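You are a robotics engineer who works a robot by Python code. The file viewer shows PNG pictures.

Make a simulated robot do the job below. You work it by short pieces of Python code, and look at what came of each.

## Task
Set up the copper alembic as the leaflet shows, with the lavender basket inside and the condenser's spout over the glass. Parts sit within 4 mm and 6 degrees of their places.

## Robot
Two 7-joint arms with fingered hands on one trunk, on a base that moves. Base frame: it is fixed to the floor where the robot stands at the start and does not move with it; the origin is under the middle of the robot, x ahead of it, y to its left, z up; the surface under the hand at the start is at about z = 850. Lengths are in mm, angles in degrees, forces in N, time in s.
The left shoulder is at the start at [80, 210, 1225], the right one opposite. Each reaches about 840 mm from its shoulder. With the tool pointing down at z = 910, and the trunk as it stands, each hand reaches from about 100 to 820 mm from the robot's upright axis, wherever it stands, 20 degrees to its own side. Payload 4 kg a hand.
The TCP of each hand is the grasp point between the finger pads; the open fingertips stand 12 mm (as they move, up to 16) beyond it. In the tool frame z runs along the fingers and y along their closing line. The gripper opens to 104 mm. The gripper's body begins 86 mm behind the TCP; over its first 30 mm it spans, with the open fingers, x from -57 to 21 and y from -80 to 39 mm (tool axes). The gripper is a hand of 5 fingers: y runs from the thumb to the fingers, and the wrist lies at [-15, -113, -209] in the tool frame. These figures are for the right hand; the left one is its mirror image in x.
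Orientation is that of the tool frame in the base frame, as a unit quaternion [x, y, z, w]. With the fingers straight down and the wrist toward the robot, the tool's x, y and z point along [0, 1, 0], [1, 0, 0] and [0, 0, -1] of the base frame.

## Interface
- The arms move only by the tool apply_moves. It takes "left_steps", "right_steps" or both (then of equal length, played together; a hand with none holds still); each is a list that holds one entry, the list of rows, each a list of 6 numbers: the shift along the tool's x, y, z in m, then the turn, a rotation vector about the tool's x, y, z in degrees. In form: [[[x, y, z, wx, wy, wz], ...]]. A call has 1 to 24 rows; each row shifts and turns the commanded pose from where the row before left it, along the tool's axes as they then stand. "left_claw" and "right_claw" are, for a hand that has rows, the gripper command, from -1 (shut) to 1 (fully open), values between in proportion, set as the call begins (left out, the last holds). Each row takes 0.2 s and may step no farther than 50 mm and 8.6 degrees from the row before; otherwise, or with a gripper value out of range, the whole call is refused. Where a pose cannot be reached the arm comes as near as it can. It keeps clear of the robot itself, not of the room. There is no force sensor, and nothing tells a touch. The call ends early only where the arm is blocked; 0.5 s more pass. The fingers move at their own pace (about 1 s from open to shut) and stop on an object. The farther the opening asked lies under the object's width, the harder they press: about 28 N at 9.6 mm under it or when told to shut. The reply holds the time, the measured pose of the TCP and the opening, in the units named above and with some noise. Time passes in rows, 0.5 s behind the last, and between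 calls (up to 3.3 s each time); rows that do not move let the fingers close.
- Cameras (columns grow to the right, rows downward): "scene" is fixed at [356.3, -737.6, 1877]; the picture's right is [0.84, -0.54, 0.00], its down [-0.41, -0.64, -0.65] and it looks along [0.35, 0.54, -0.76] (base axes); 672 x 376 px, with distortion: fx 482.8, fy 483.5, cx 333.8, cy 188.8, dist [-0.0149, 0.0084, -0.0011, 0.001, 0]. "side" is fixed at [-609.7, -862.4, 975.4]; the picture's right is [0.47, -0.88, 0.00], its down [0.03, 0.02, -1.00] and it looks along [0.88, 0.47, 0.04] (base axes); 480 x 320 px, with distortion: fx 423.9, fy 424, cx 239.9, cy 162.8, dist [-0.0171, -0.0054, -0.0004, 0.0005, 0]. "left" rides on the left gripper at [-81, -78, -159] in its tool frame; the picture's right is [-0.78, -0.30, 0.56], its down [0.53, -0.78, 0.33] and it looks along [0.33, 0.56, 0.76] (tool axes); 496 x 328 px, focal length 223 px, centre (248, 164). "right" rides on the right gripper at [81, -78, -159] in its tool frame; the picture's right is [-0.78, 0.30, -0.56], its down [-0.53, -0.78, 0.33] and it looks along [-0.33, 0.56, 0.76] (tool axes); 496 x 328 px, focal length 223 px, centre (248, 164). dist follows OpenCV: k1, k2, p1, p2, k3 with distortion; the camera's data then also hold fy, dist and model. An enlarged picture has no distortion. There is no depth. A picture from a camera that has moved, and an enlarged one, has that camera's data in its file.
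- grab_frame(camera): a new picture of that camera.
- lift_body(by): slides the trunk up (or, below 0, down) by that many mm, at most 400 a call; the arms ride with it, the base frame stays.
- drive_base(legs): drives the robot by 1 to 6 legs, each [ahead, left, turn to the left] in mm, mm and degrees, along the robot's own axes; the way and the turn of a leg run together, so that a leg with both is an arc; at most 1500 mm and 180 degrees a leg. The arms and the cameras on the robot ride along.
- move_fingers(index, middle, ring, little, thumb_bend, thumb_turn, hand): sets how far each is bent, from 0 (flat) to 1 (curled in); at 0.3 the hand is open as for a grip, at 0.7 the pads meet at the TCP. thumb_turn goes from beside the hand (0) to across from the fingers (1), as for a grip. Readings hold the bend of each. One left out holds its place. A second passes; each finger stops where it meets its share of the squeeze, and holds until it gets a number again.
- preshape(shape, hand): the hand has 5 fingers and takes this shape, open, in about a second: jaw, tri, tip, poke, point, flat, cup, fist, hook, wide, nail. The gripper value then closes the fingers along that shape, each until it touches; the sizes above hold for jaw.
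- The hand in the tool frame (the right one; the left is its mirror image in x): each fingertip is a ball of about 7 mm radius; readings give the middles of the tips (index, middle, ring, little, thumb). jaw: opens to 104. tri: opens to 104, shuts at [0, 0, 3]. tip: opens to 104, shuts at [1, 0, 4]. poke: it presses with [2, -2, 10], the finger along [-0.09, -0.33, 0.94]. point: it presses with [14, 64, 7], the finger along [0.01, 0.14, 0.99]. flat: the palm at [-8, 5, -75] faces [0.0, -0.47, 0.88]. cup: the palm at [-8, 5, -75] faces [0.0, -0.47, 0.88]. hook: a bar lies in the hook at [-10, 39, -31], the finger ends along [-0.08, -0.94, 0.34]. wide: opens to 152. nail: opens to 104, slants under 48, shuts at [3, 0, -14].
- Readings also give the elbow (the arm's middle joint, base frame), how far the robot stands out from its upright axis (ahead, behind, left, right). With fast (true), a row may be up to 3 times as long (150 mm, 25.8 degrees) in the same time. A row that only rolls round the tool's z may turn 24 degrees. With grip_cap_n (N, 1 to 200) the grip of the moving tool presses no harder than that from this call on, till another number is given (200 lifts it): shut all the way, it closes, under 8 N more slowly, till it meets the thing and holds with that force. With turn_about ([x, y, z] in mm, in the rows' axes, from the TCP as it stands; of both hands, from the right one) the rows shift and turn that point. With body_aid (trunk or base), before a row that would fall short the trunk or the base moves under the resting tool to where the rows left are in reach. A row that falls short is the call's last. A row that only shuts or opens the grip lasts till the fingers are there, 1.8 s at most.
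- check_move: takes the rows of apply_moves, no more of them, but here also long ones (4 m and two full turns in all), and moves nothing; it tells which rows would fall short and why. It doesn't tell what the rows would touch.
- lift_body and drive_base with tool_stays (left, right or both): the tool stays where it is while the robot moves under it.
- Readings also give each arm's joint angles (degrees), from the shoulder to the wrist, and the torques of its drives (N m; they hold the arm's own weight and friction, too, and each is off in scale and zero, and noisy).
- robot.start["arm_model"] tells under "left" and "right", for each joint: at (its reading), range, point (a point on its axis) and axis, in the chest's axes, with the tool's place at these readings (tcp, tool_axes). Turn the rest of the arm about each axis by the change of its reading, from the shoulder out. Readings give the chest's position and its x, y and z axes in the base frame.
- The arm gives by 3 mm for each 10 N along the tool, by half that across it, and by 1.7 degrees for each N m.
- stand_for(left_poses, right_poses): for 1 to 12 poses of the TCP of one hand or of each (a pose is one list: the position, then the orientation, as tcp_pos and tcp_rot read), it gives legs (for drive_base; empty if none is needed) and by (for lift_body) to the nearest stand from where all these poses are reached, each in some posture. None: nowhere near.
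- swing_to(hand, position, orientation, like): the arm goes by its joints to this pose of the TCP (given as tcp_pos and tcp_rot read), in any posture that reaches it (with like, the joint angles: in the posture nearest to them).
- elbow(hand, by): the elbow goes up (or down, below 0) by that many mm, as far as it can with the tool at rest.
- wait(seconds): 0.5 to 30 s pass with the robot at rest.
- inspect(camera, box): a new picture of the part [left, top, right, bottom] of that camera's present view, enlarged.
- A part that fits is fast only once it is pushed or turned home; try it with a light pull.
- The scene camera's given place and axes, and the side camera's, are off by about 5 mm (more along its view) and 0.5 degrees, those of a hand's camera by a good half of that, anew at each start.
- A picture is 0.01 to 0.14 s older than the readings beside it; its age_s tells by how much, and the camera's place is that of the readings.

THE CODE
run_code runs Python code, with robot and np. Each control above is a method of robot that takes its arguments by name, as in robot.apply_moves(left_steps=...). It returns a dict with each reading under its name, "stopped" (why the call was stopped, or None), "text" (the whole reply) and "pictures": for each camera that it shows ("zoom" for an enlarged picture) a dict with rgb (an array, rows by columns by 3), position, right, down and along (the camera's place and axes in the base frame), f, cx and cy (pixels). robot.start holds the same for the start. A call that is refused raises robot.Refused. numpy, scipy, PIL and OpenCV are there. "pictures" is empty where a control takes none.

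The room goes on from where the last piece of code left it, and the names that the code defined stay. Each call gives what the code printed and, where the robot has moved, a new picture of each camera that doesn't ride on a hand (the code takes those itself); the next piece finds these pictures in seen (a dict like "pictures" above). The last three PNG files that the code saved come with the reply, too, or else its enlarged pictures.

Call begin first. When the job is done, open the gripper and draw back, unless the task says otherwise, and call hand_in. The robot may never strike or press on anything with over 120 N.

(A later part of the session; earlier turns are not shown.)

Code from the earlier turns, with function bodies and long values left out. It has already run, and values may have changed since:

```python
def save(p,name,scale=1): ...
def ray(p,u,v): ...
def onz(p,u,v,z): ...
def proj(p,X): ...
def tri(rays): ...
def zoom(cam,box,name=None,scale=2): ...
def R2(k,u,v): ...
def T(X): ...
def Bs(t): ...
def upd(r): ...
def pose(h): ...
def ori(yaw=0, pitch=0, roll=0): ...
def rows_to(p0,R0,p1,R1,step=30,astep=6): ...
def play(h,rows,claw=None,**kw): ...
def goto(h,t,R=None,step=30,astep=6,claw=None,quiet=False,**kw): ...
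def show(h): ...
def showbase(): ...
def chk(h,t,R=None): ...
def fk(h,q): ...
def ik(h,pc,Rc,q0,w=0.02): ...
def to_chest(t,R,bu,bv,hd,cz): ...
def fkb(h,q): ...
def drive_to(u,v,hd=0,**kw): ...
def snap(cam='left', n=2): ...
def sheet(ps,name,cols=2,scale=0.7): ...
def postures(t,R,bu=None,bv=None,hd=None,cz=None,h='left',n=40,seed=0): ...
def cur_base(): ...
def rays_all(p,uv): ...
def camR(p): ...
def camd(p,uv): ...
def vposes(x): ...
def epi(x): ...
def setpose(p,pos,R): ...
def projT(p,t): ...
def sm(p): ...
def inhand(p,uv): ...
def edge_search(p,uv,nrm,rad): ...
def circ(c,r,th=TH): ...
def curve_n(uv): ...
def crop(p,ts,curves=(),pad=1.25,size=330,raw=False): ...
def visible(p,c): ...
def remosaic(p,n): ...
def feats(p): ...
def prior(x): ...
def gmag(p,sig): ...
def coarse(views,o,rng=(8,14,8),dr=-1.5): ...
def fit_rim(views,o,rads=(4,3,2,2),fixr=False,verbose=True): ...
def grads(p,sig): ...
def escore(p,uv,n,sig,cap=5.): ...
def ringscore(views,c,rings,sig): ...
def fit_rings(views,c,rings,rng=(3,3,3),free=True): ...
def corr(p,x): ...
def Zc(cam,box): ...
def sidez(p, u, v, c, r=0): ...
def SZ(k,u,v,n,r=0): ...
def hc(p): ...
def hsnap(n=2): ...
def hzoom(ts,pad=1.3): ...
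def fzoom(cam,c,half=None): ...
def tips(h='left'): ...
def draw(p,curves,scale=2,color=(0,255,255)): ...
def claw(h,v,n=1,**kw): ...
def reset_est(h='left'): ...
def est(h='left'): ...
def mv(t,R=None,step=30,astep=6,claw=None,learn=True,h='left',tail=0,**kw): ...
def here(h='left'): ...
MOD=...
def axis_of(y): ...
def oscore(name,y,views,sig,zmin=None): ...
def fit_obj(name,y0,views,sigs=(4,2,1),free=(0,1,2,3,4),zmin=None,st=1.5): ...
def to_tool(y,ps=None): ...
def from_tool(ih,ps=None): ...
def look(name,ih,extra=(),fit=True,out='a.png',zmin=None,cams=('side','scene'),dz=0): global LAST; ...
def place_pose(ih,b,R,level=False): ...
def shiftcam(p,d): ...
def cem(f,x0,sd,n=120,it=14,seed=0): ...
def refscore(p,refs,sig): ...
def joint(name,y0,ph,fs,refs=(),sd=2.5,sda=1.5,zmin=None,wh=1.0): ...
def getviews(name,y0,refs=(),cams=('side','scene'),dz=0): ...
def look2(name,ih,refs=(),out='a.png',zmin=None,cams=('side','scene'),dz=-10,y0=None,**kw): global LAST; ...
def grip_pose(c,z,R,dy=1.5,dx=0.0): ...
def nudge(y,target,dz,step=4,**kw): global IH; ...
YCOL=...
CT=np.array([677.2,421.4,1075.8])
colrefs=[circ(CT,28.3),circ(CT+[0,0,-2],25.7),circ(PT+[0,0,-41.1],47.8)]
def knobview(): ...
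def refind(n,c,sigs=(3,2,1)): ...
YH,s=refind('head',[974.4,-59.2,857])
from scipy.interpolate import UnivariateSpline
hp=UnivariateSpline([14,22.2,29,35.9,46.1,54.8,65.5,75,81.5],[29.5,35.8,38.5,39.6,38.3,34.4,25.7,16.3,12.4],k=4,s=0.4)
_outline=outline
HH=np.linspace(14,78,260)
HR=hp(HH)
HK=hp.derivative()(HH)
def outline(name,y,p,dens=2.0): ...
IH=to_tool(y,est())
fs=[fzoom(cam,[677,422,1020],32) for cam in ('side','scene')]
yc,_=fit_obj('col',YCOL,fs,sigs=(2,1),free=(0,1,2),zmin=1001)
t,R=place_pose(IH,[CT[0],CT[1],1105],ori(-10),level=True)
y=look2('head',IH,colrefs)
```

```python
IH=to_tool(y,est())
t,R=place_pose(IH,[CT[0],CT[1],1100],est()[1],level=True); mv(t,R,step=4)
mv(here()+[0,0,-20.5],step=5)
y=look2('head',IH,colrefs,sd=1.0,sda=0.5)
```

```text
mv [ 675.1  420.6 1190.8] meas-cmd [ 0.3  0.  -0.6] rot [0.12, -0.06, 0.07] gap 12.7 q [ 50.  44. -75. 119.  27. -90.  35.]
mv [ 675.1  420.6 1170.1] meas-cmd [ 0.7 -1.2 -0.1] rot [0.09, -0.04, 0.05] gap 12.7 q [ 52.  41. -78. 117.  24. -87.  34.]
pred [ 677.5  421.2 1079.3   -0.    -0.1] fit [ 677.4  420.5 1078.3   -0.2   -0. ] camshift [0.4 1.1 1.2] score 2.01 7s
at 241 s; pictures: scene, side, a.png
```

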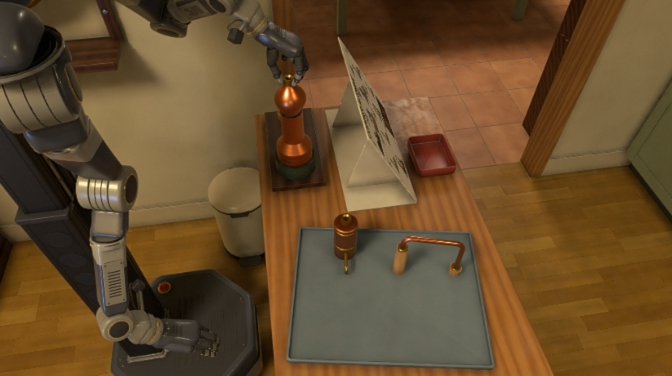

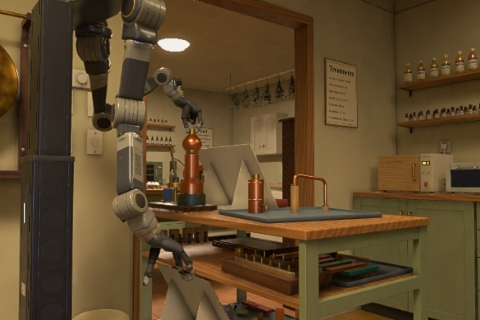

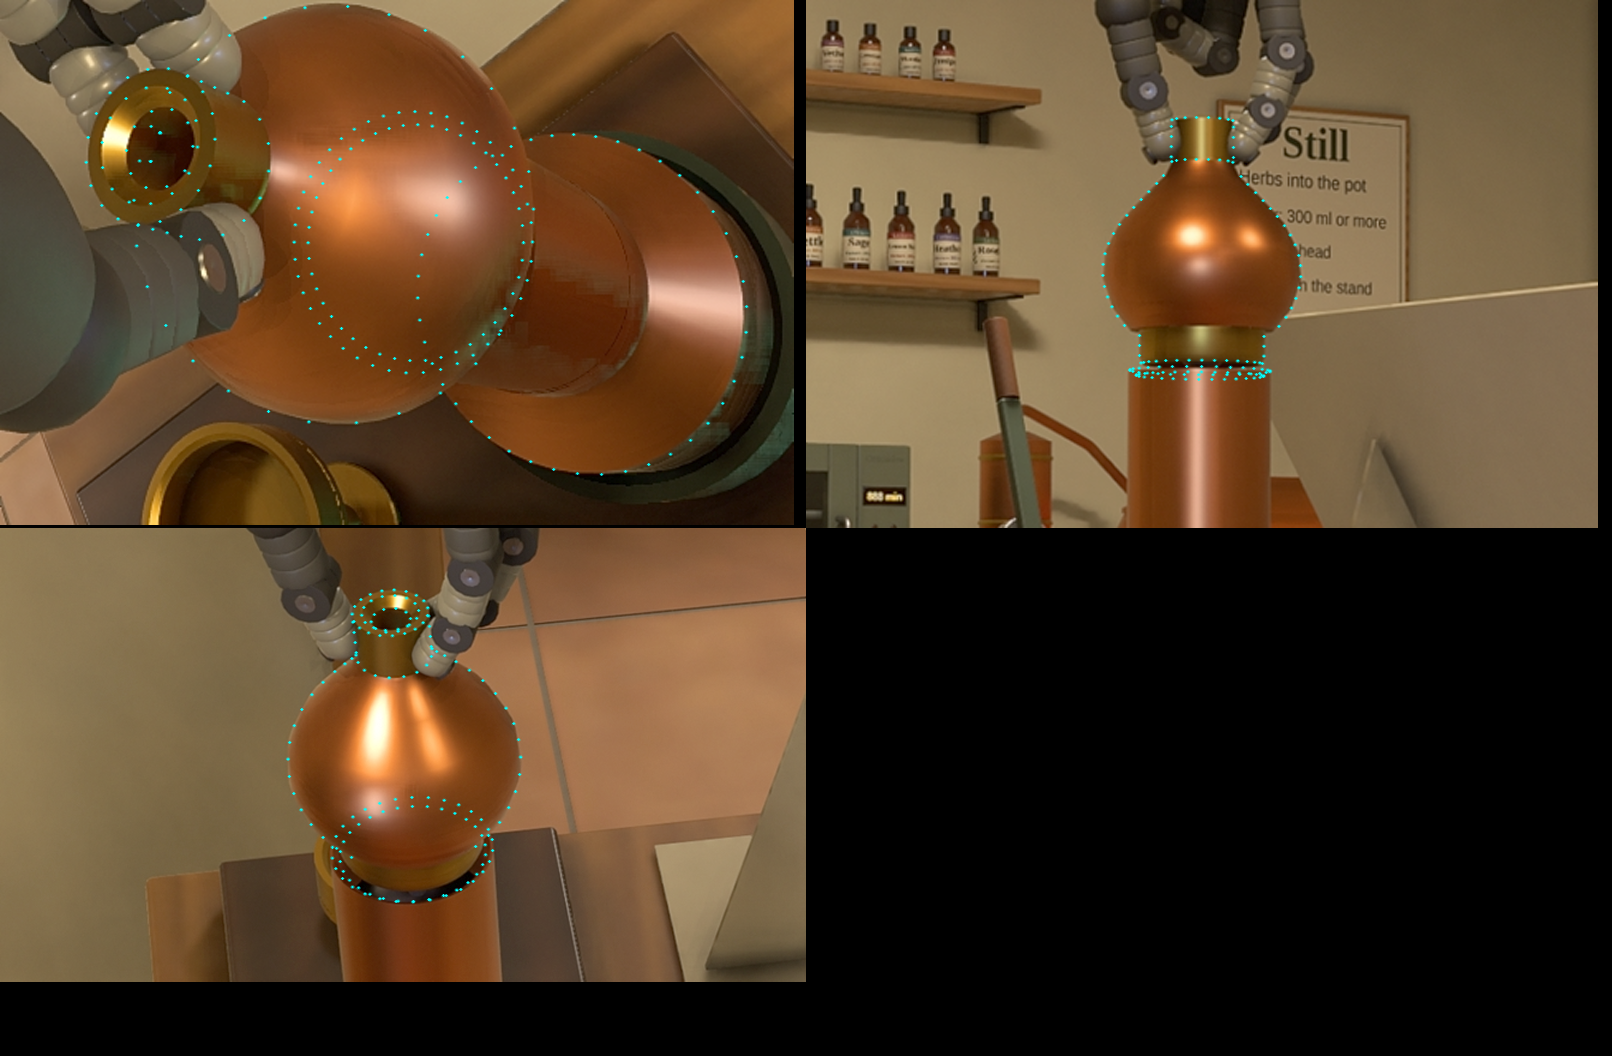

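```python
IH=to_tool(y,est())
mv(here()+[-0.3,0.8,-1],step=2,learn=False); mv(here()+[0,0,-8],step=2,learn=False)
y=look2('head',IH,colrefs,sd=1.0,sda=0.5,zmin=1077,out='b.png')
if y[2]<1071.5 and np.hypot(y[3],y[4])<1.5:
    mv(here()+[0,0,-(y[2]-1061.0)],step=2,learn=False)
    y=look2('head',IH,colrefs,sd=1.0,sda=0.5,zmin=1077)
```

```text
mv [ 675.   421.1 1169.1] meas-cmd [ 0.5 -2.1 -0.5] rot [0.07, -0.03, 0.04] gap 12.7 q [ 52.  41. -79. 117.  24. -87.  34.]
mv [ 675.   421.1 1161.1] meas-cmd [ 1.   0.1 -0.7] rot [0.07, -0.03, 0.04] gap 12.8 q [ 54.  40. -80. 117.  23. -85.  33.]
pred [ 677.1  421.3 1069.3   -0.2   -0. ] fit [ 677.7  421.6 1069.5    0.1    0.2] camshift [ 0.4 -0.   0.7] score 1.87 7s
mv [ 675.   421.1 1152.6] meas-cmd [ 1.4 -2.4  0.8] rot [0.07, -0.03, 0.04] gap 12.9 q [ 54.  39. -81. 116.  22. -84.  32.]
pred [ 677.1  421.3 1060.8   -0.2   -0. ] fit [ 678.   421.6 1063.     0.1   -0.2] camshift [0.2 1.7 1.7] score 1.79 7s
at 244 s; pictures: scene, side, b.png, a.png
```

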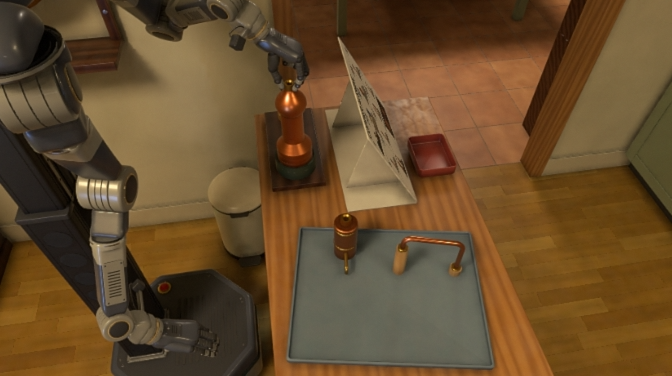

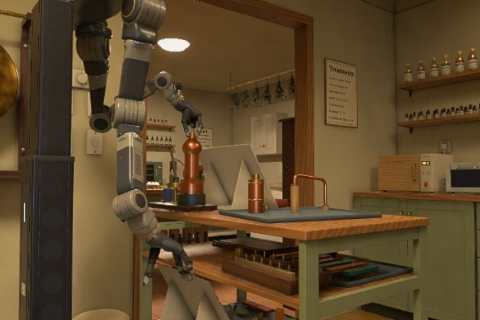

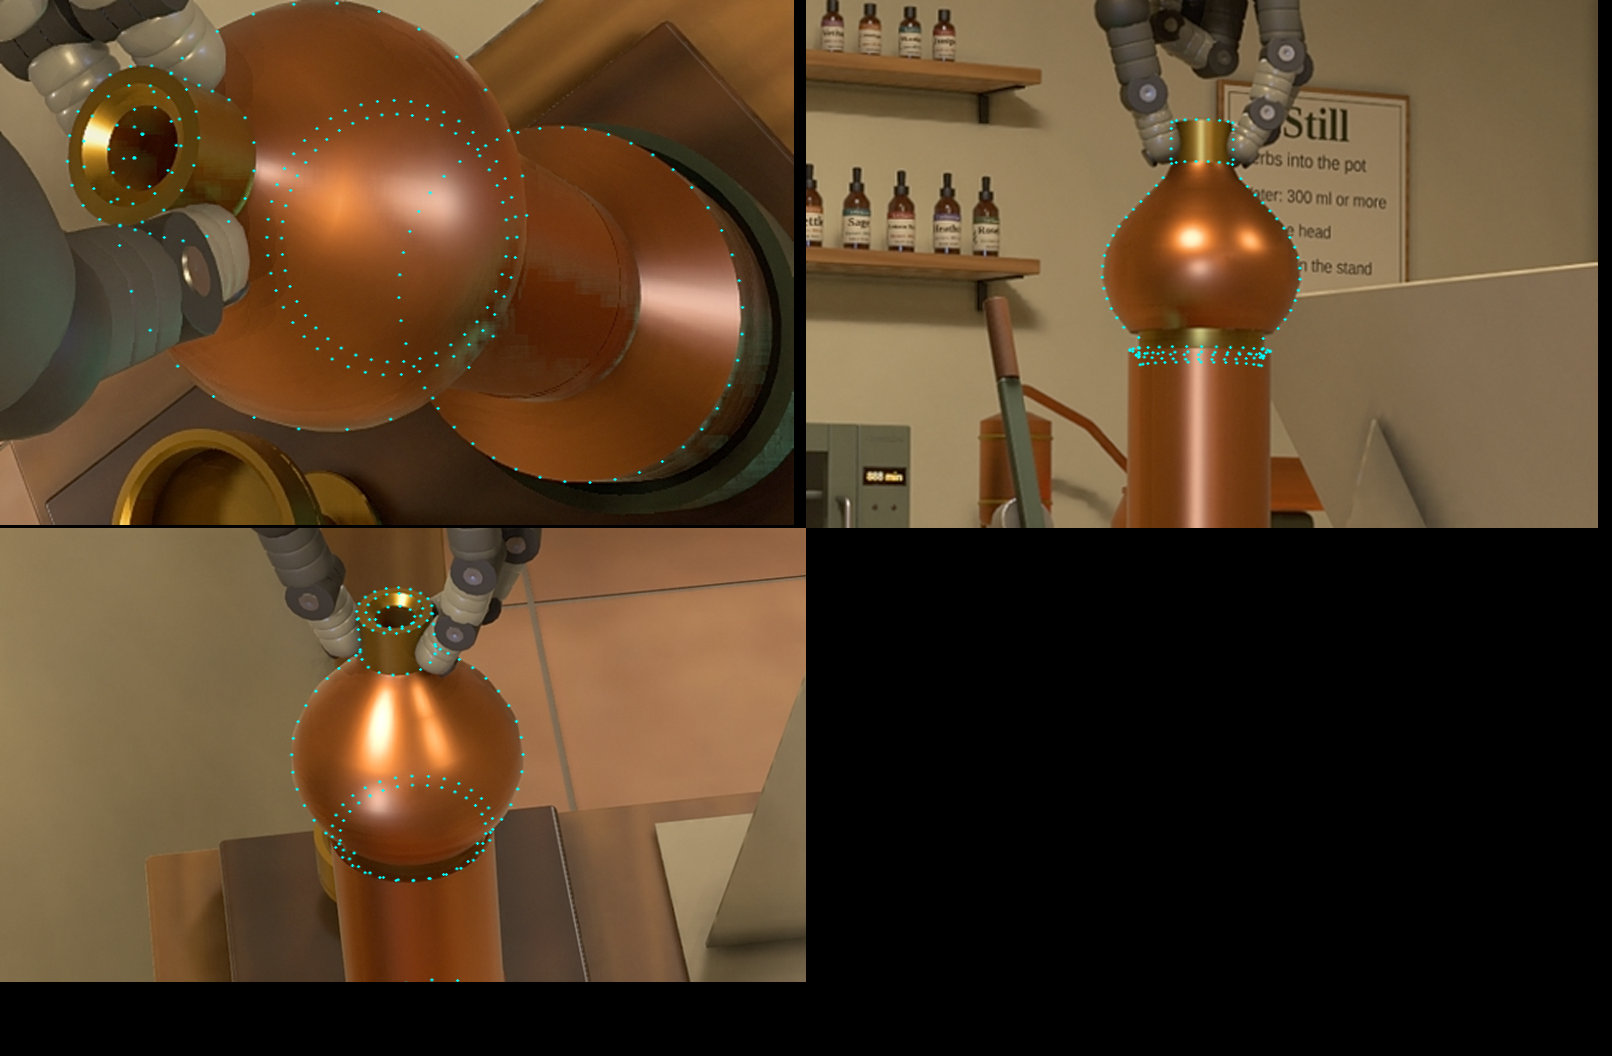

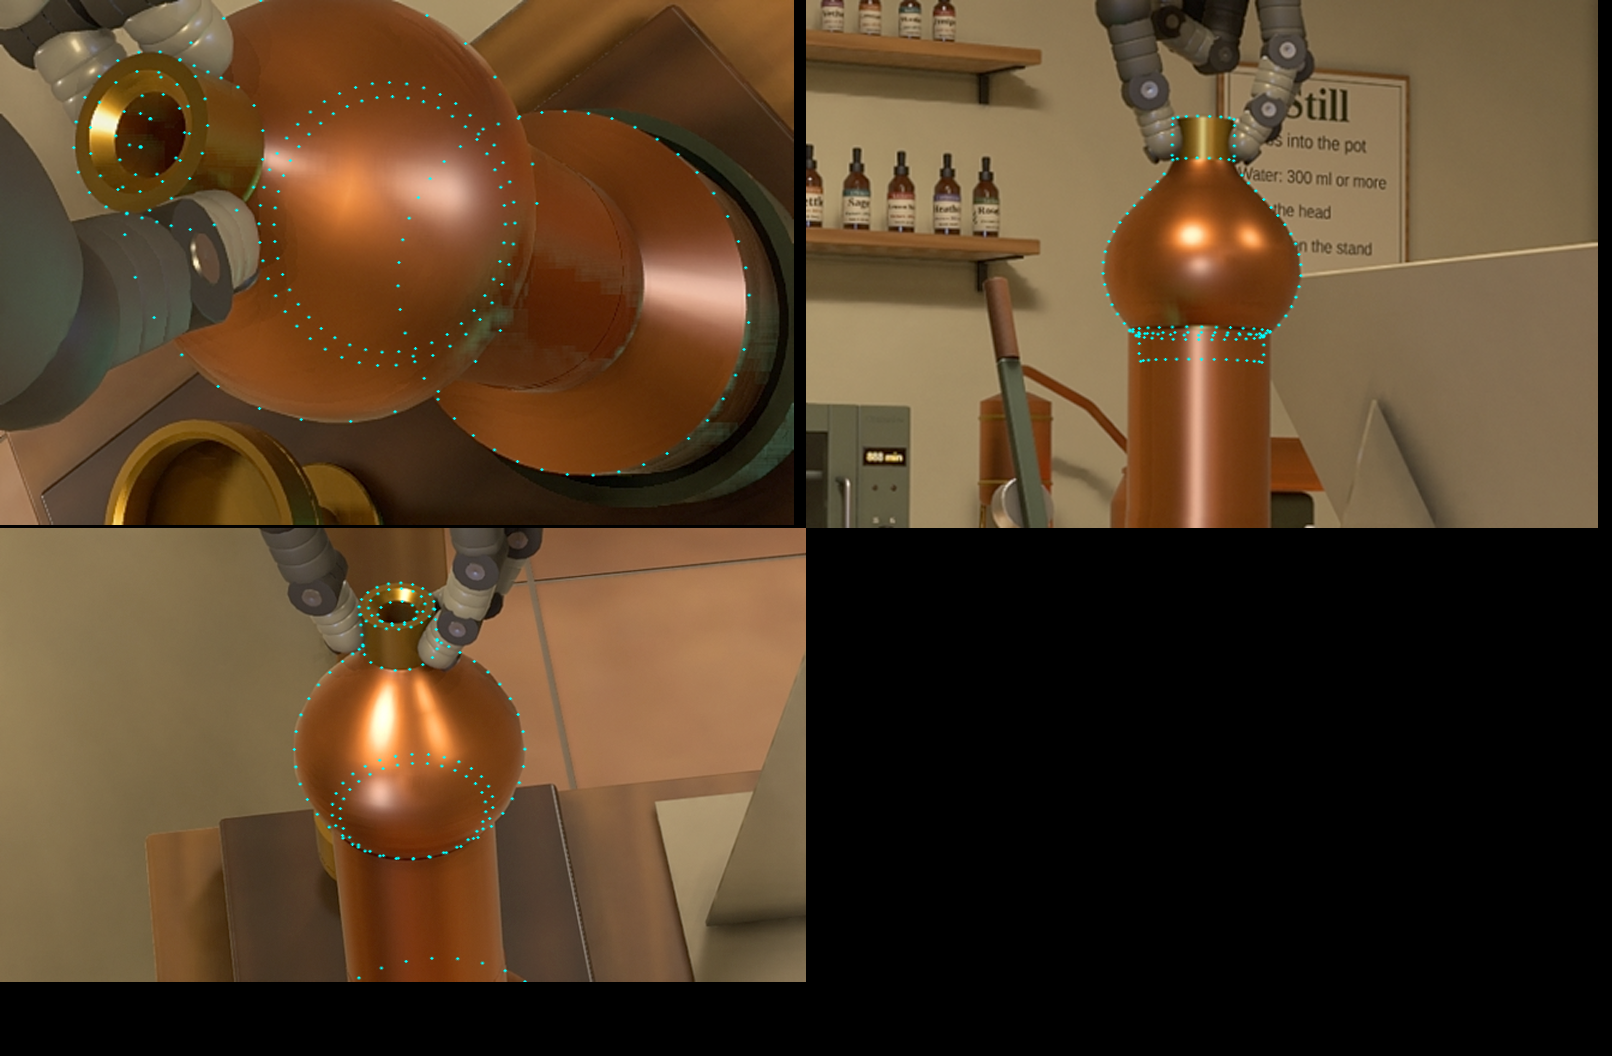

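```python
mv(here()+[-0.5,0.2,-1.5],step=1,learn=False)
claw('left',-0.05); mv(here()+[0,0,25],step=8); mv(here()+[0,0,15],step=15)
y=look2('head',IH,colrefs,y0=[677.5,421.5,1061.8,0,0],sd=1.0,sda=0.3,zmin=1077); YHEAD=y
```

```text
mv [ 674.5  421.3 1151.1] meas-cmd [ 1.7 -0.6  2.5] rot [-0.07, -0.21, -0.12] gap 12.9 q [ 55.  39. -82. 116.  22. -84.  32.]
gap 49.4 tips [[-9.3, 32.9, 3.8], [9.2, 31.3, 4.9], [0.1, -33.0, 2.5]]
mv [ 674.5  421.3 1176.1] meas-cmd [ 1.3  0.1 -1.1] rot [0.07, -0.03, -0.12] gap 49.4 q [ 51.  42. -77. 118.  25. -88.  34.]
mv [ 674.8  421.3 1190.8] meas-cmd [ 0.7  0.4 -0.1] rot [-0.04, 0.05, -0.09] gap 49.6 q [ 50.  44. -75. 119.  27. -90.  35.]
pred [ 677.5  421.5 1061.8    0.     0. ] fit [ 676.9  421.9 1061.6    0.2   -0.2] camshift [-1.   1.   0.3] score 1.81 7s
at 249 s; pictures: scene, side, a.png
```

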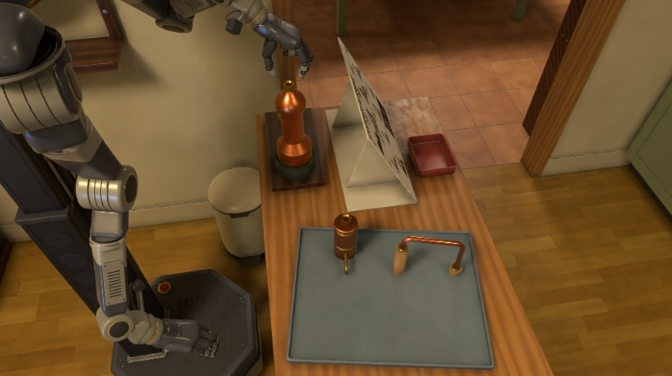

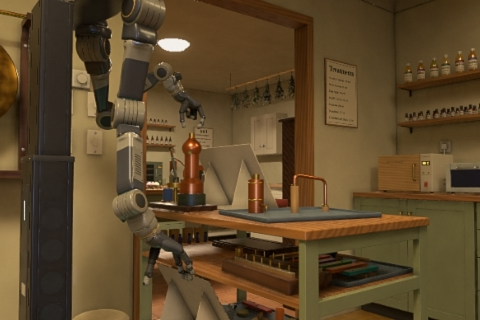

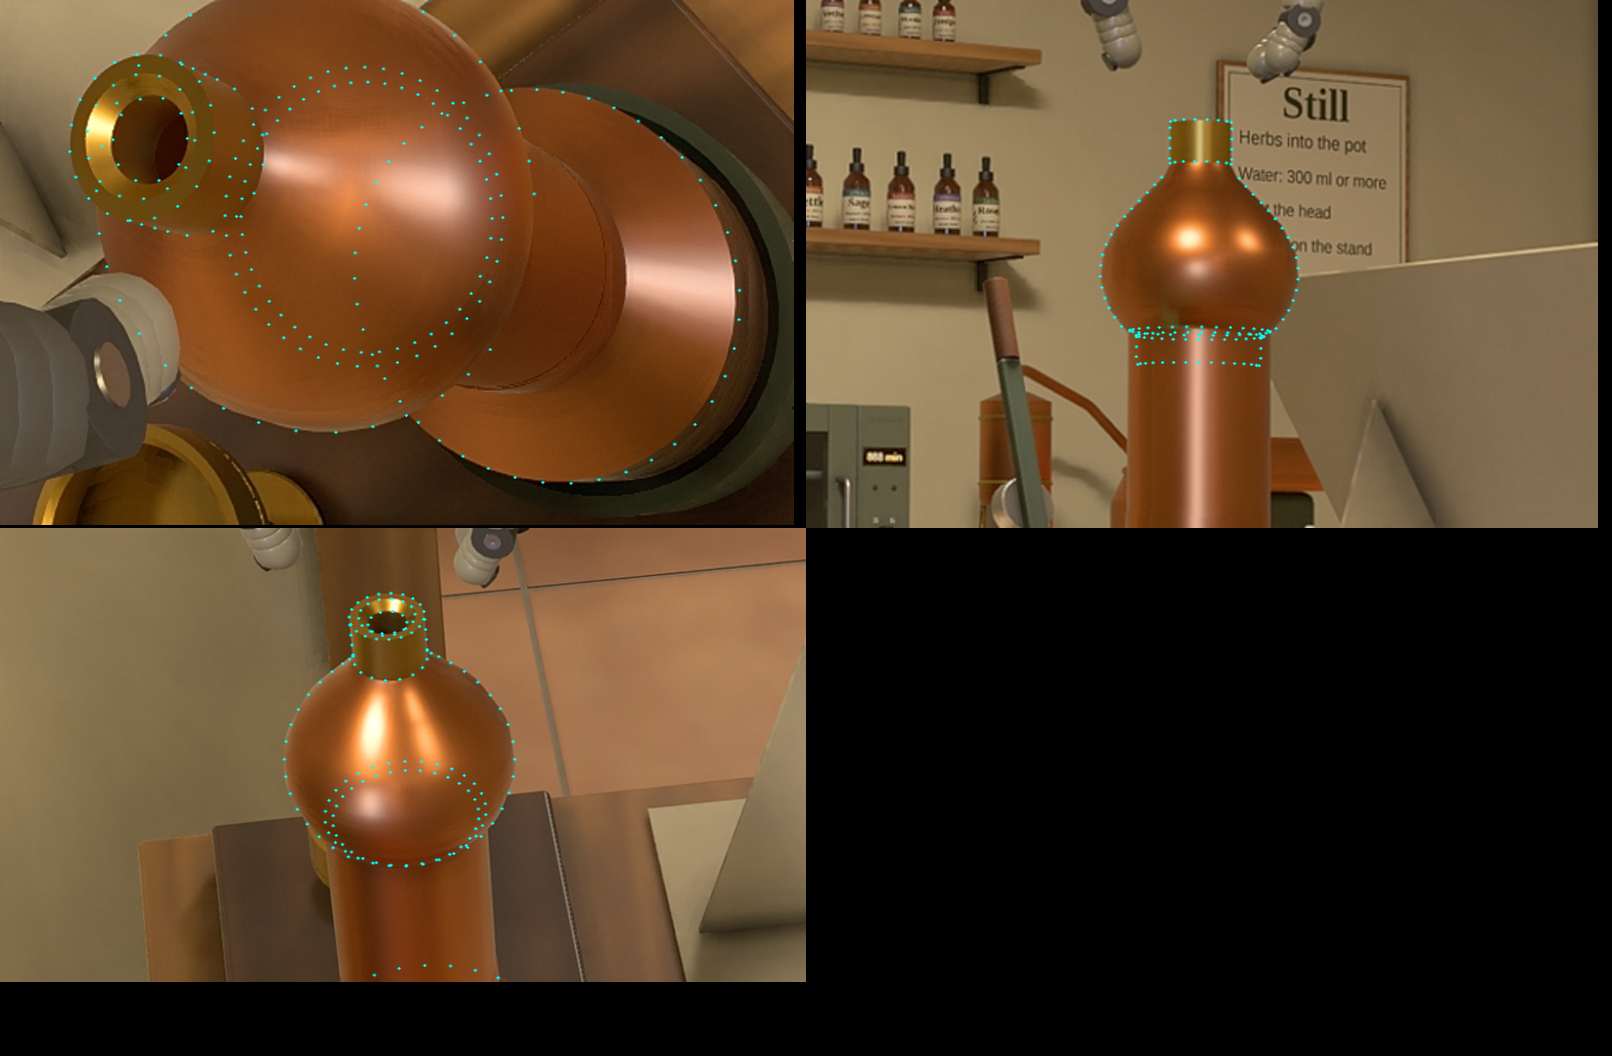

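```python
mv([672,380,1215],ori(-10))
drive_to(225,-80,0); reset_est(); show('left')
upd(robot.lift_body(by=-50)); reset_est()
YC,s=refind('cond',[763.2,124.2,857])
R=ori(20); t=grip_pose(YC,988.5,R,dy=0.8)
chk('left',t,R); chk('left',t,ori(-70))
mv(t+[0,0,100],R); 
fs=[fzoom('side',[755,90,900],26.7),fzoom('scene',[755,90,900],31.4)]; ph=hzoom([[763,124,1000],[745,55,857],[790,124,857],[730,124,857]],1.3)
sheet([draw(fs[0],[],1.65),draw(fs[1],[],1.2),draw(ph,[],1.6)],'a.png',2,1)
```

```text
mv [ 672  380 1215] meas-cmd [ 0.2 -1.2 -0.4] rot [0.09, -0.07, 0.05] gap 49.6 q [ 37.  50. -70. 118.  28. -97.  43.]
base [229.2 -78. ] -0.09999999999999787 chest z 1455.3 out [522.0, 270.0, 432.0, 335.0]
left T [ 681.9   13.7 1215.5] yaw/tiltV/tiltU [-10.1  -0.2   0. ] gap 49.6 q [ 37.   49.4 -69.8 117.5  28.3 -96.8  43.1] elbow [ 475.2  275.8 1254.7]
cond [763.  124.3 856.9   0.    0. ] 0.627
every row is in reach
left fingertips at the last pose, as now bent (base frame): [[779.0, -209.0, 984.0], [779.0, -191.0, 984.0], [743.0, -172.0, 1043.0], [742.0, -160.0, 1050.0], [715.0, -195.0, 985.0]]
every row is in reach
left fingertips at the last pose, as now bent (base frame): [[737.0, -229.0, 984.0], [755.0, -229.0, 984.0], [773.0, -192.0, 1043.0], [785.0, -192.0, 1050.0], [750.0, -164.0, 985.0]]
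mv [ 763.7  124.6 1088.5] meas-cmd [ 1.7 -0.9 -0.8] rot [0.0, 0.0, -0.11] gap 49.6 q [ 43.  44. -70.  98.  12. -88.  53.]
at 256 s; pictures: scene, side, a.png
```

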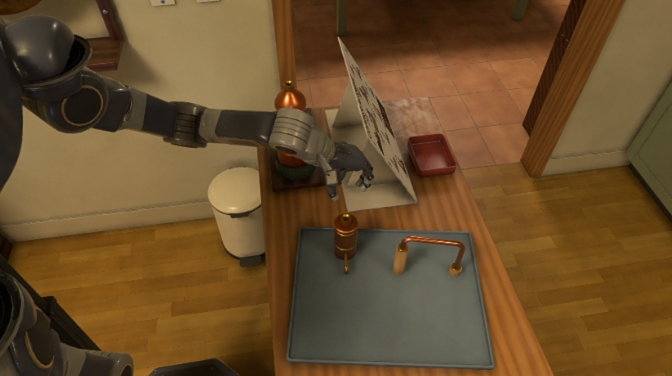

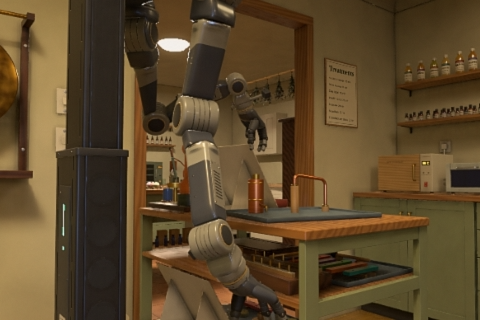

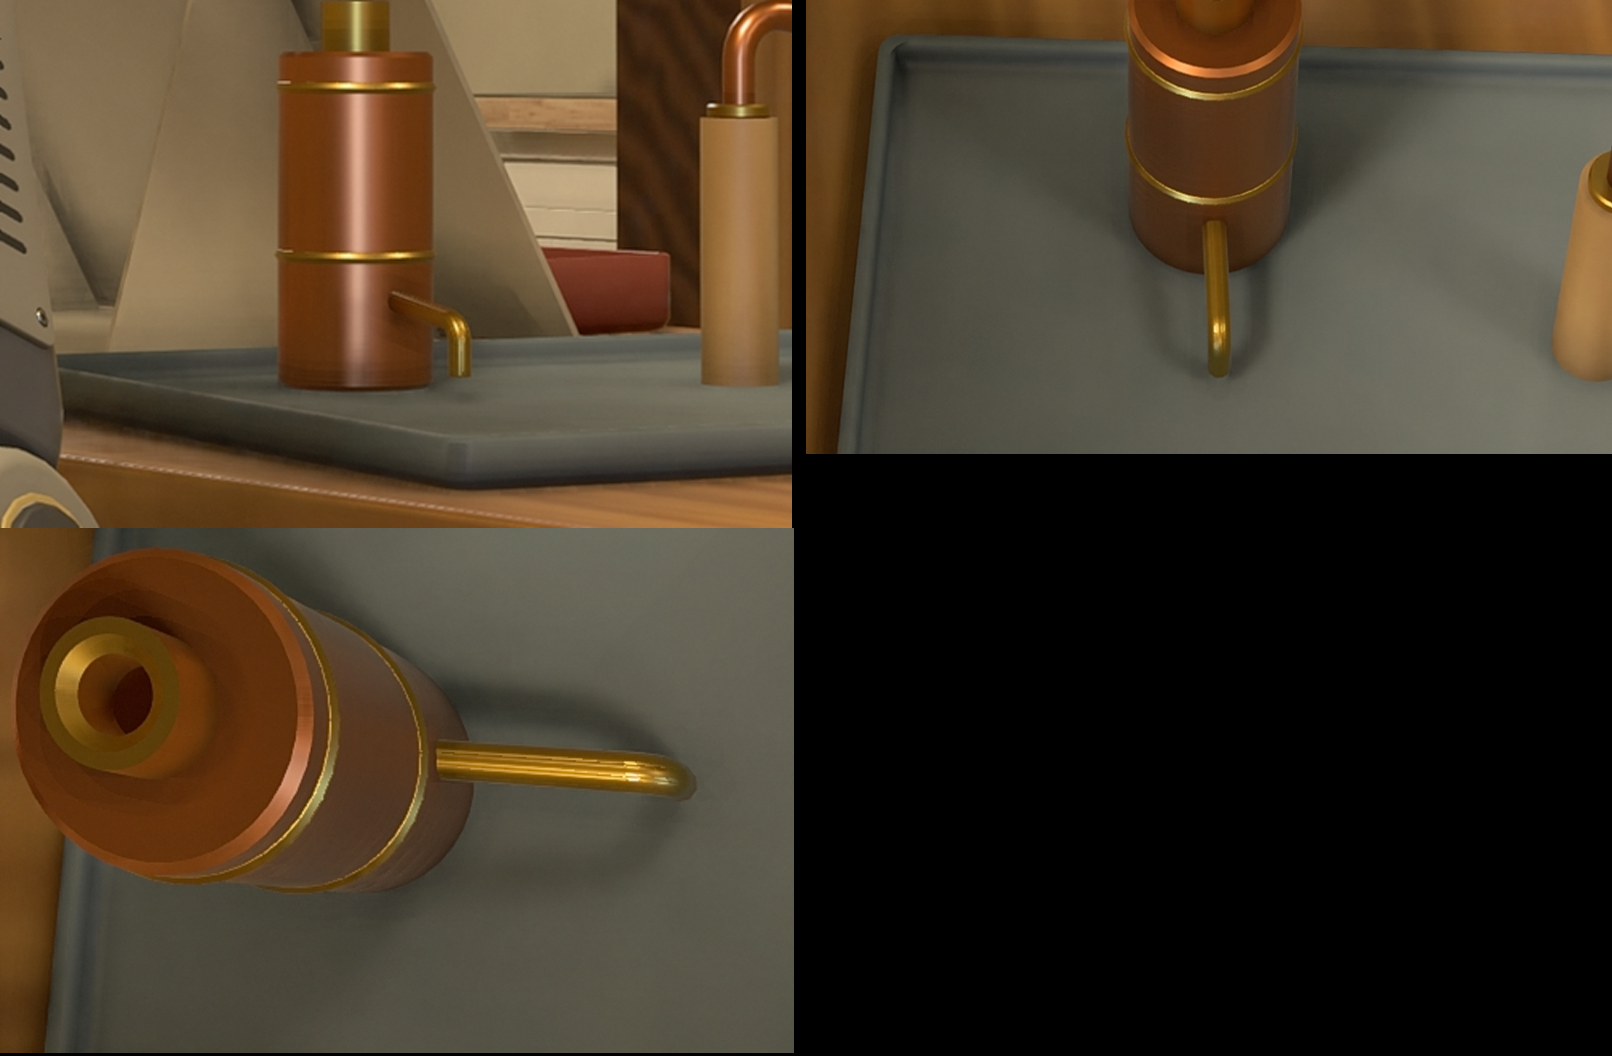

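```python
X,e=tri([ray(fs[0],460/1.65,376/1.65),ray(fs[1],413/1.2,369/1.2),ray(ph,681/1.6,258/1.6)]); d=T(X)-YC[:3]; print(T(X),e,np.hypot(*d[:2]),d[2],np.degrees(np.arctan2(d[1],d[0])))
X,e=tri([ray(fs[0],397/1.65,301/1.65),ray(fs[1],409/1.2,230/1.2),ray(ph,445/1.6,232/1.6)]); d=T(X)-YC[:3]; print(T(X),e,np.hypot(*d[:2]),d[2],np.degrees(np.arctan2(d[1],d[0])))
def tube_edges(p,Cn,r):
    Tn=np.gradient(Cn,axis=0); Tn/=np.linalg.norm(Tn,axis=1,keepdims=True); v=Cn-T(p['position']); n=np.cross(Tn,v); n/=np.linalg.norm(n,axis=1,keepdims=True)+1e-9
    return np.vstack([Cn+r*n,Cn-r*n]),np.vstack([Tn,Tn])
def pscore(p,P,Tn,sig):
    uv=projT(p,P); t=projT(p,P+0.1*Tn)-uv; t/=np.linalg.norm(t,axis=1,keepdims=True)+1e-9
    return escore(p,uv,np.c_[t[:,1],-t[:,0]],sig).mean()
def spout(y,az,sp):
    L,h0,h1,hb=sp
    rh=np.vstack([np.c_[np.linspace(31,L-8,14),np.linspace(h0,h1,14)],[[L-5,h1-1.3],[L-2.5,h1-3.3],[L-0.7,h1-6]],np.c_[np.full(6,L),np.linspace(h1-9,hb,6)]])
    a=axis_of(y); d=np.array([np.cos(np.radians(az)),np.sin(np.radians(az)),0]); d-=a*(d@a); d/=np.linalg.norm(d)
    return y[:3]+np.outer(rh[:,0],d)+np.outer(rh[:,1],a)
vs=fs+[ph]
z=cem(lambda z:sum(pscore(p,*tube_edges(p,spout(YC,z[0],[z[1],z[2],z[3],8]),z[4]),1.2) for p in vs),[-103,67.5,32,26,3.7],[1.5,1,1.5,1.5,0.2]); print(z)
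SP=[z[1],z[2],z[3],8]; SPR=z[4]; AZ0=z[0]
sheet([draw(p,[tube_edges(p,spout(YC,AZ0,SP),SPR)[0]],1.4) for p in vs],'a.png',2,1)
```

```text
[753.6  56.5 865.2] [np.float64(0.10807446831745383), np.float64(0.4419480534942941), np.float64(0.5060385960036036)] 68.49632319504954 8.31696659173383 -97.84446526924847
[759.4  96.  888.7] [np.float64(0.5294903238136994), np.float64(0.5121979980880842), np.float64(0.8555574177704782)] 28.587433793073227 31.82356566808869 -97.21829666997257
[-97.   54.9  32.2  27.2   3. ]
at 256 s; pictures: a.png
```

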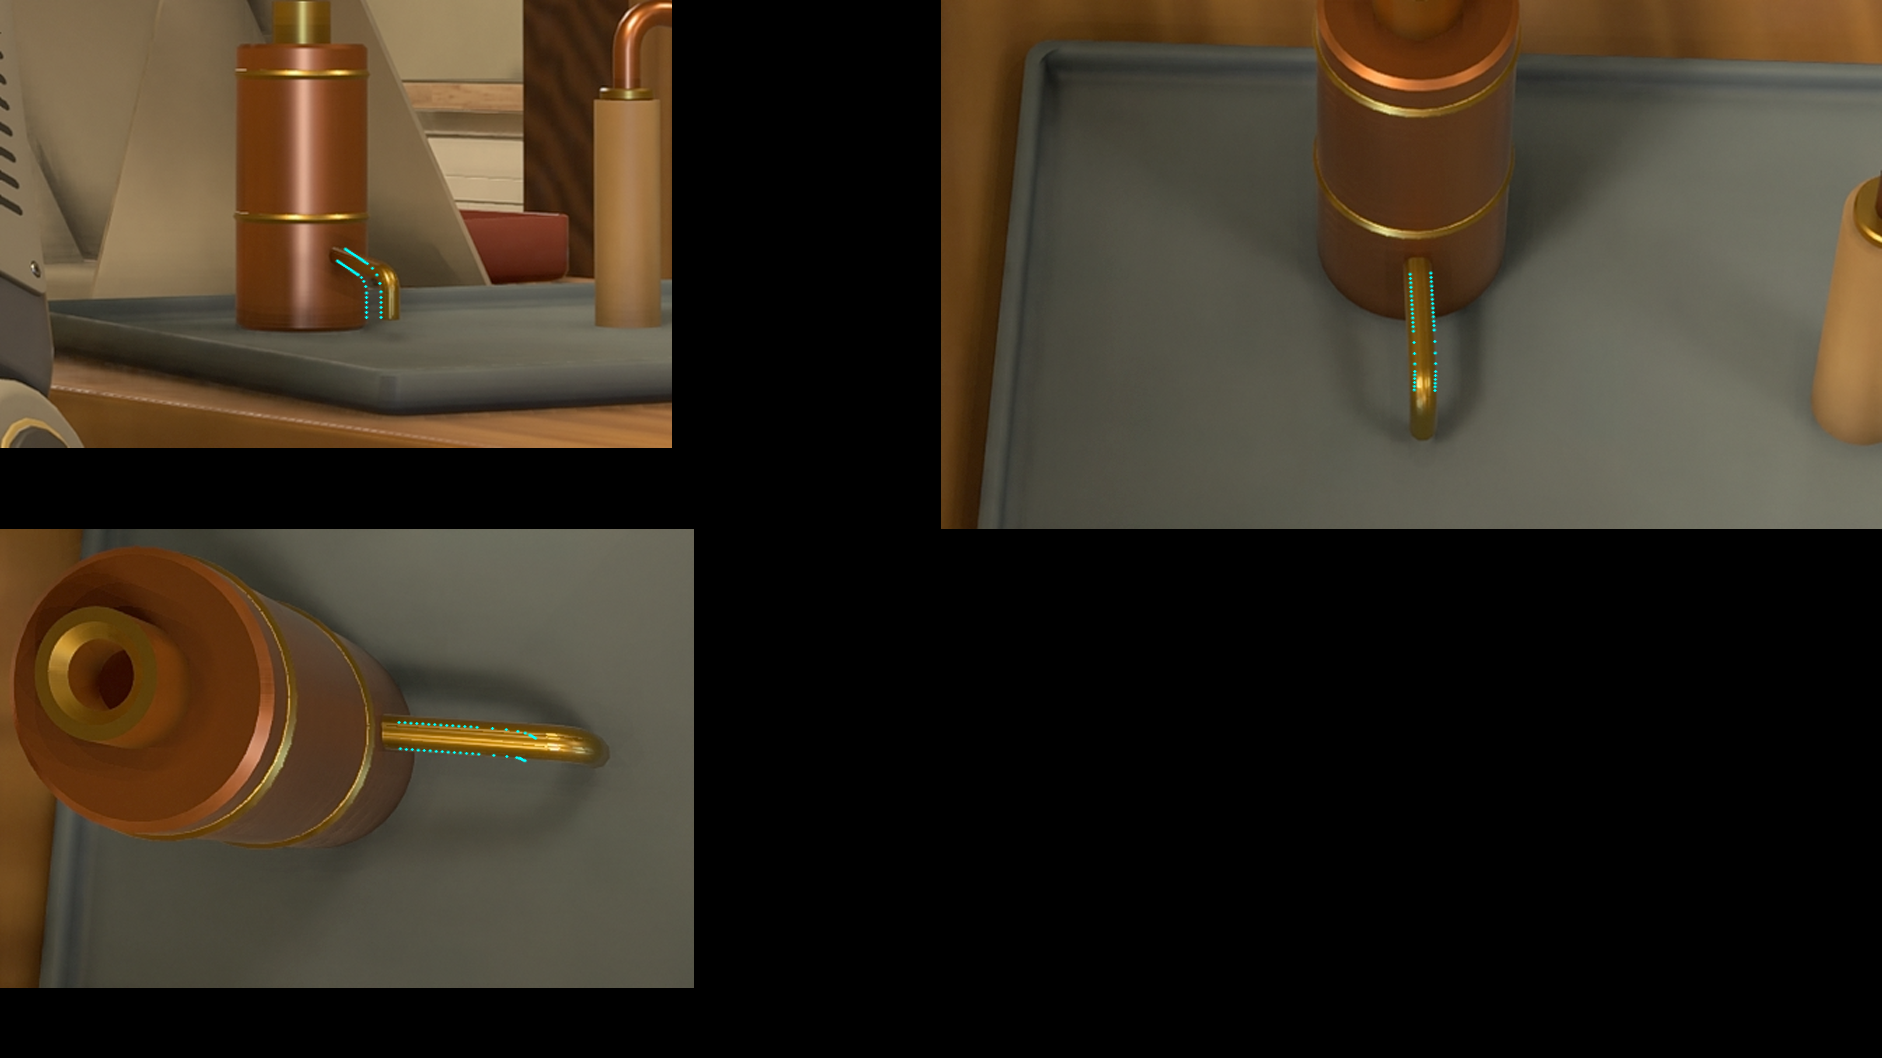

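```python
SP=[68.3,31.5,25.5,8.3]; SPR=3.7; AZ0=-97.7
R=ori(25); t=grip_pose(YC,988.5,R,dy=0.8)
mv(t+[0,0,50],R,step=15); mv(t+[0,0,24],R,step=10)
y=look2('cond',None,y0=YC,sd=1.0,sda=0.3,dz=15,out='b.png'); print(tips())
if np.linalg.norm(y[:2]-YC[:2])<1.5 and np.linalg.norm(T(pose('left')[0])[:2]-t[:2])<3:
    mv(t,R,step=6)
    claw('left',-1,grip_cap_n=25); claw('left',-1,n=2)
    IH=to_tool(YC,est())
    mv(here()+[0,0,14],step=4)
    y=look2('cond',IH,dz=10)
```

```text
mv [ 763.7  124.7 1038.5] meas-cmd [0.9 0.9 0.3] rot [-0.13, 0.29, 0.07] gap 49.6 q [ 43.  38. -74.  93.   6. -84.  59.]
mv [ 763.7  124.7 1012.5] meas-cmd [-1.2 -0.1 -0.9] rot [-0.13, 0.29, 0.07] gap 49.6 q [ 44.  36. -75.  91.   3. -80.  59.]
pred [763.  124.3 856.9   0.    0. ] fit [763.  124.1 856.7   0.1   0.2] camshift [-0.   0.1 -0.4] score 1.82 5s
[[ 796.2  130.1 1007.6]
 [ 787.4  146.2 1006.9]
 [ 746.3  144.2 1066.3]
 [ 739.5  154.7 1073.3]
 [ 732.5  110.7 1009.3]]
mv [763.7 124.7 988.5] meas-cmd [0.4 0.9 0.4] rot [0.21, -0.08, 0.15] gap 49.6 q [ 45.  34. -78.  88.   1. -76.  61.]
gap 19.0 tips [[-8.9, 13.2, 4.6], [9.3, 12.5, 3.4], [-0.3, -20.7, 2.8]]
gap 14.7 tips [[-8.9, 13.2, 4.6], [8.3, 9.8, 3.5], [0.0, -20.3, 2.3]]
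mv [ 763.8  124.9 1002.6] meas-cmd [-1.8  2.   0.8] rot [0.16, -0.06, 0.11] gap 13.3 q [ 45.  35. -77.  90.   2. -78.  60.]
pred [762.6 124.9 871.1  -0.   -0. ] fit [760.7 124.6 869.7   1.3  -0.3] camshift [-0.6 -0.9 -0.6] score 1.74 4s
at 264 s; pictures: scene, side, b.png, a.png
```

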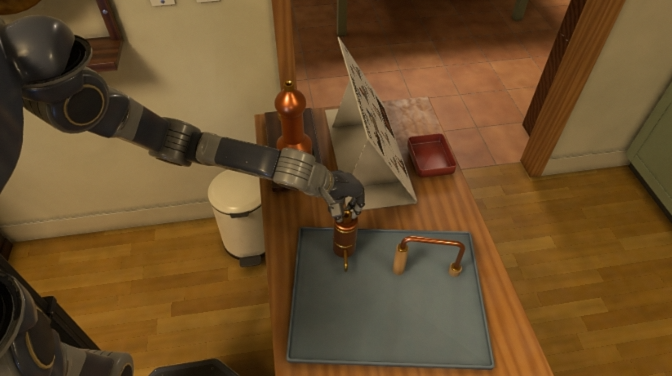

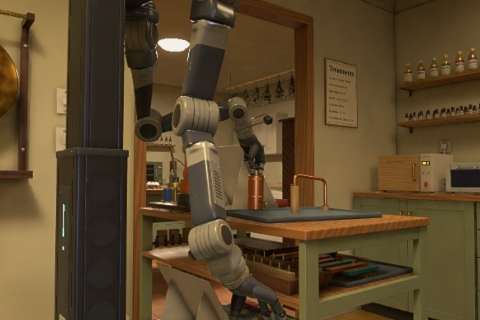

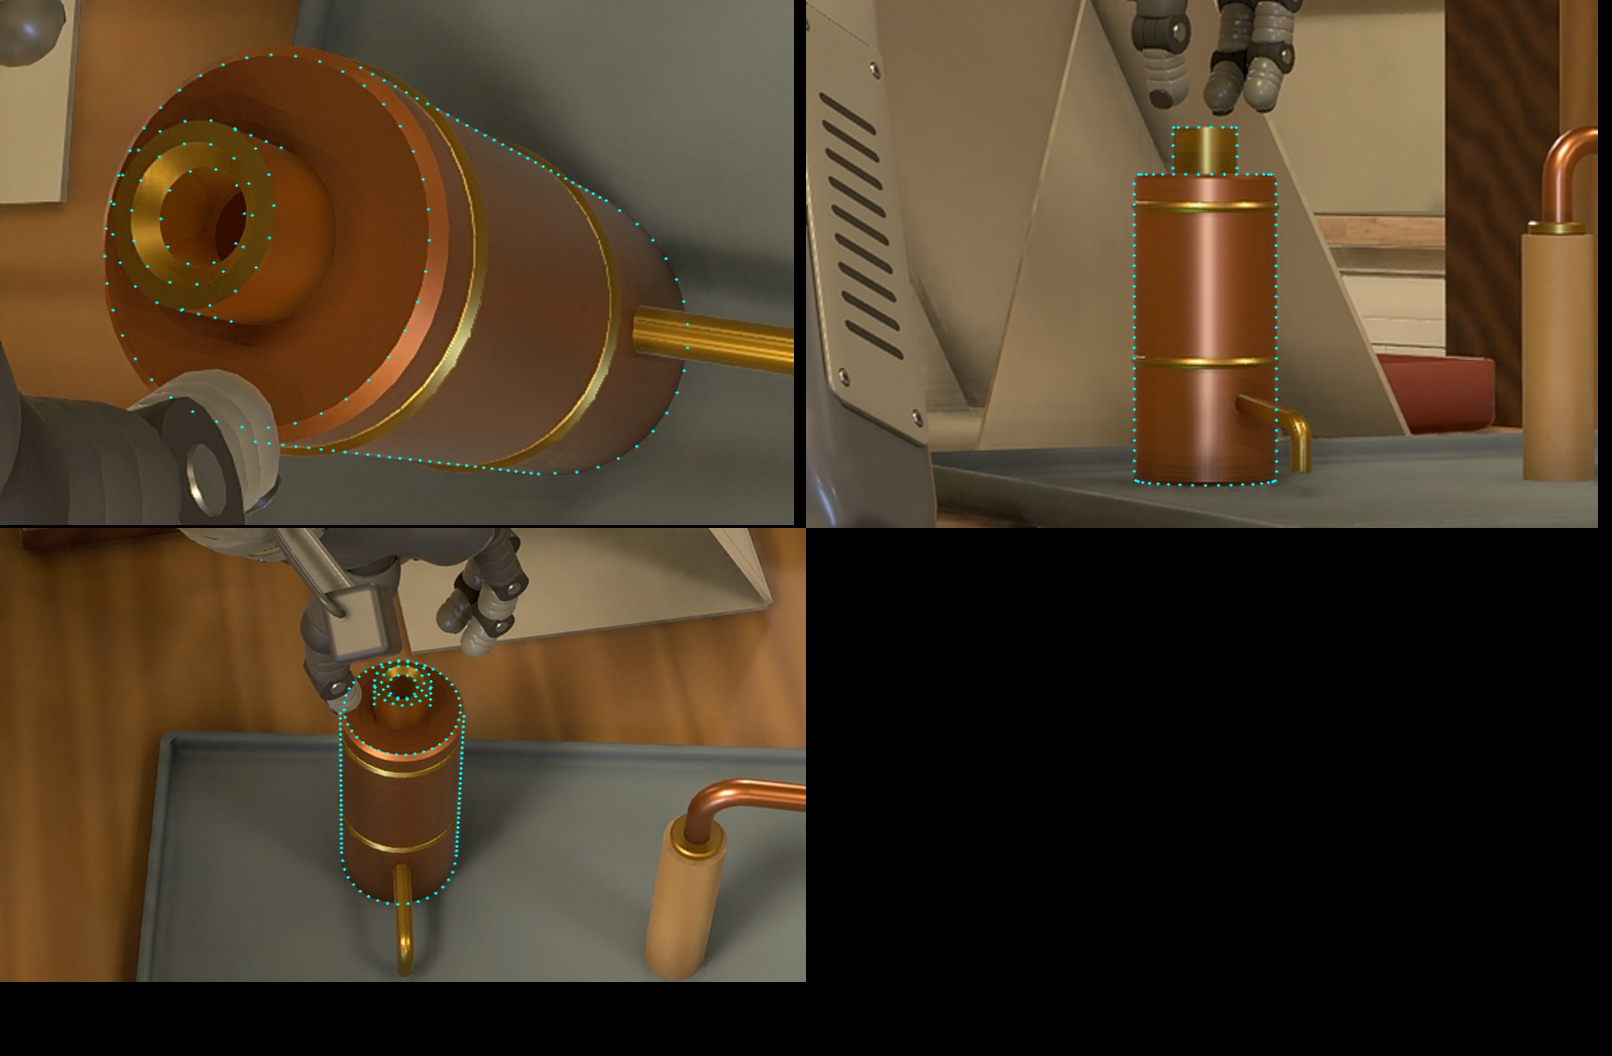

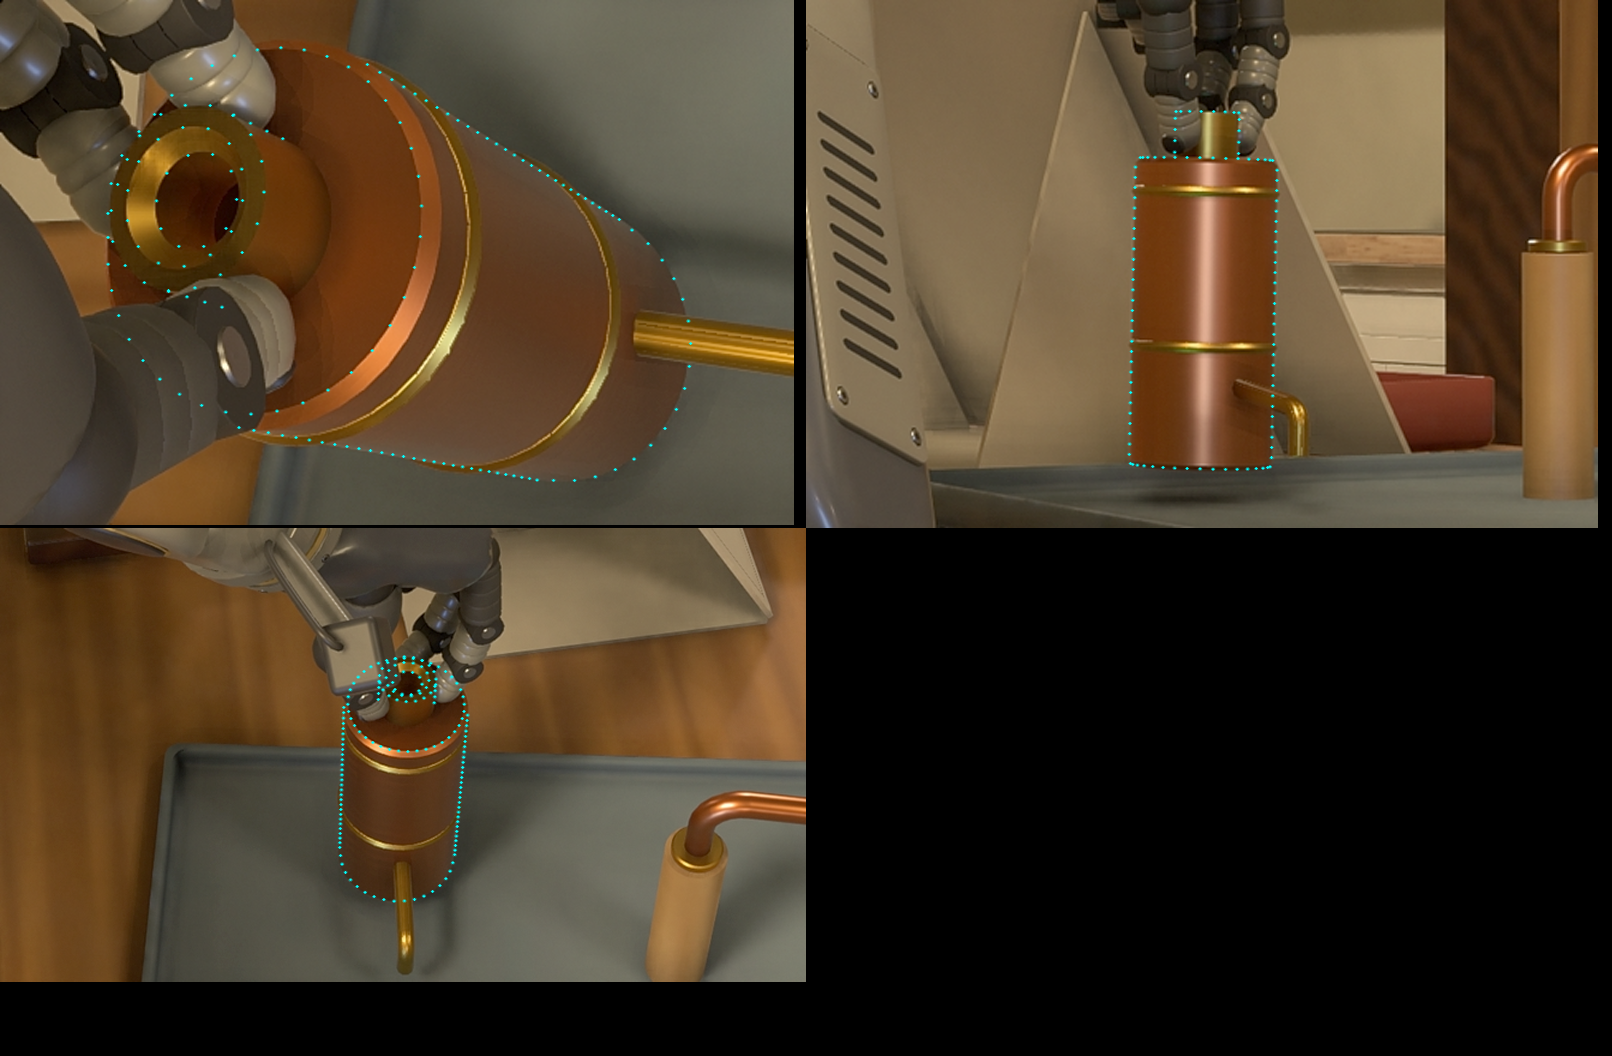

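```python
IH=to_tool(y,est())
t,R=place_pose(IH,[760,40,875],ori(25),level=True); mv(t,R,step=15)
t,R=place_pose(IH,[760,40,875],ori(-70),level=True); mv(t,R,step=15,astep=4.5)
t,R=place_pose(IH,[760,40,862],ori(-70),level=True); mv(t,R,step=5)
y=look2('cond',IH,dz=0)
```

```text
mv [ 759.7   41.5 1008.1] meas-cmd [-1.6  0.6  0. ] rot [-0.05, -0.04, 0.07] gap 0.0 q [ 29.  36. -75.  88.  -1. -84.  72.]
mv [ 761.6   40.2 1008.1] meas-cmd [-0.7  0.   0. ] rot [0.21, 0.22, -0.26] gap 0.0 q [ 42.  57. -85.  70.  87. -58. -52.]
mv [761.6  40.2 995.1] meas-cmd [-1.4 -0.4 -0.2] rot [0.21, 0.22, -0.03] gap 0.0 q [ 41.  56. -85.  68.  86. -57. -53.]
pred [759.5  40.  862.    0.1  -0.1] fit [772.4  40.7 869.6  -3.5  -4.9] camshift [0.6 0.3 0.4] score 0.94 4s
at 271 s; pictures: scene, side, a.png
```

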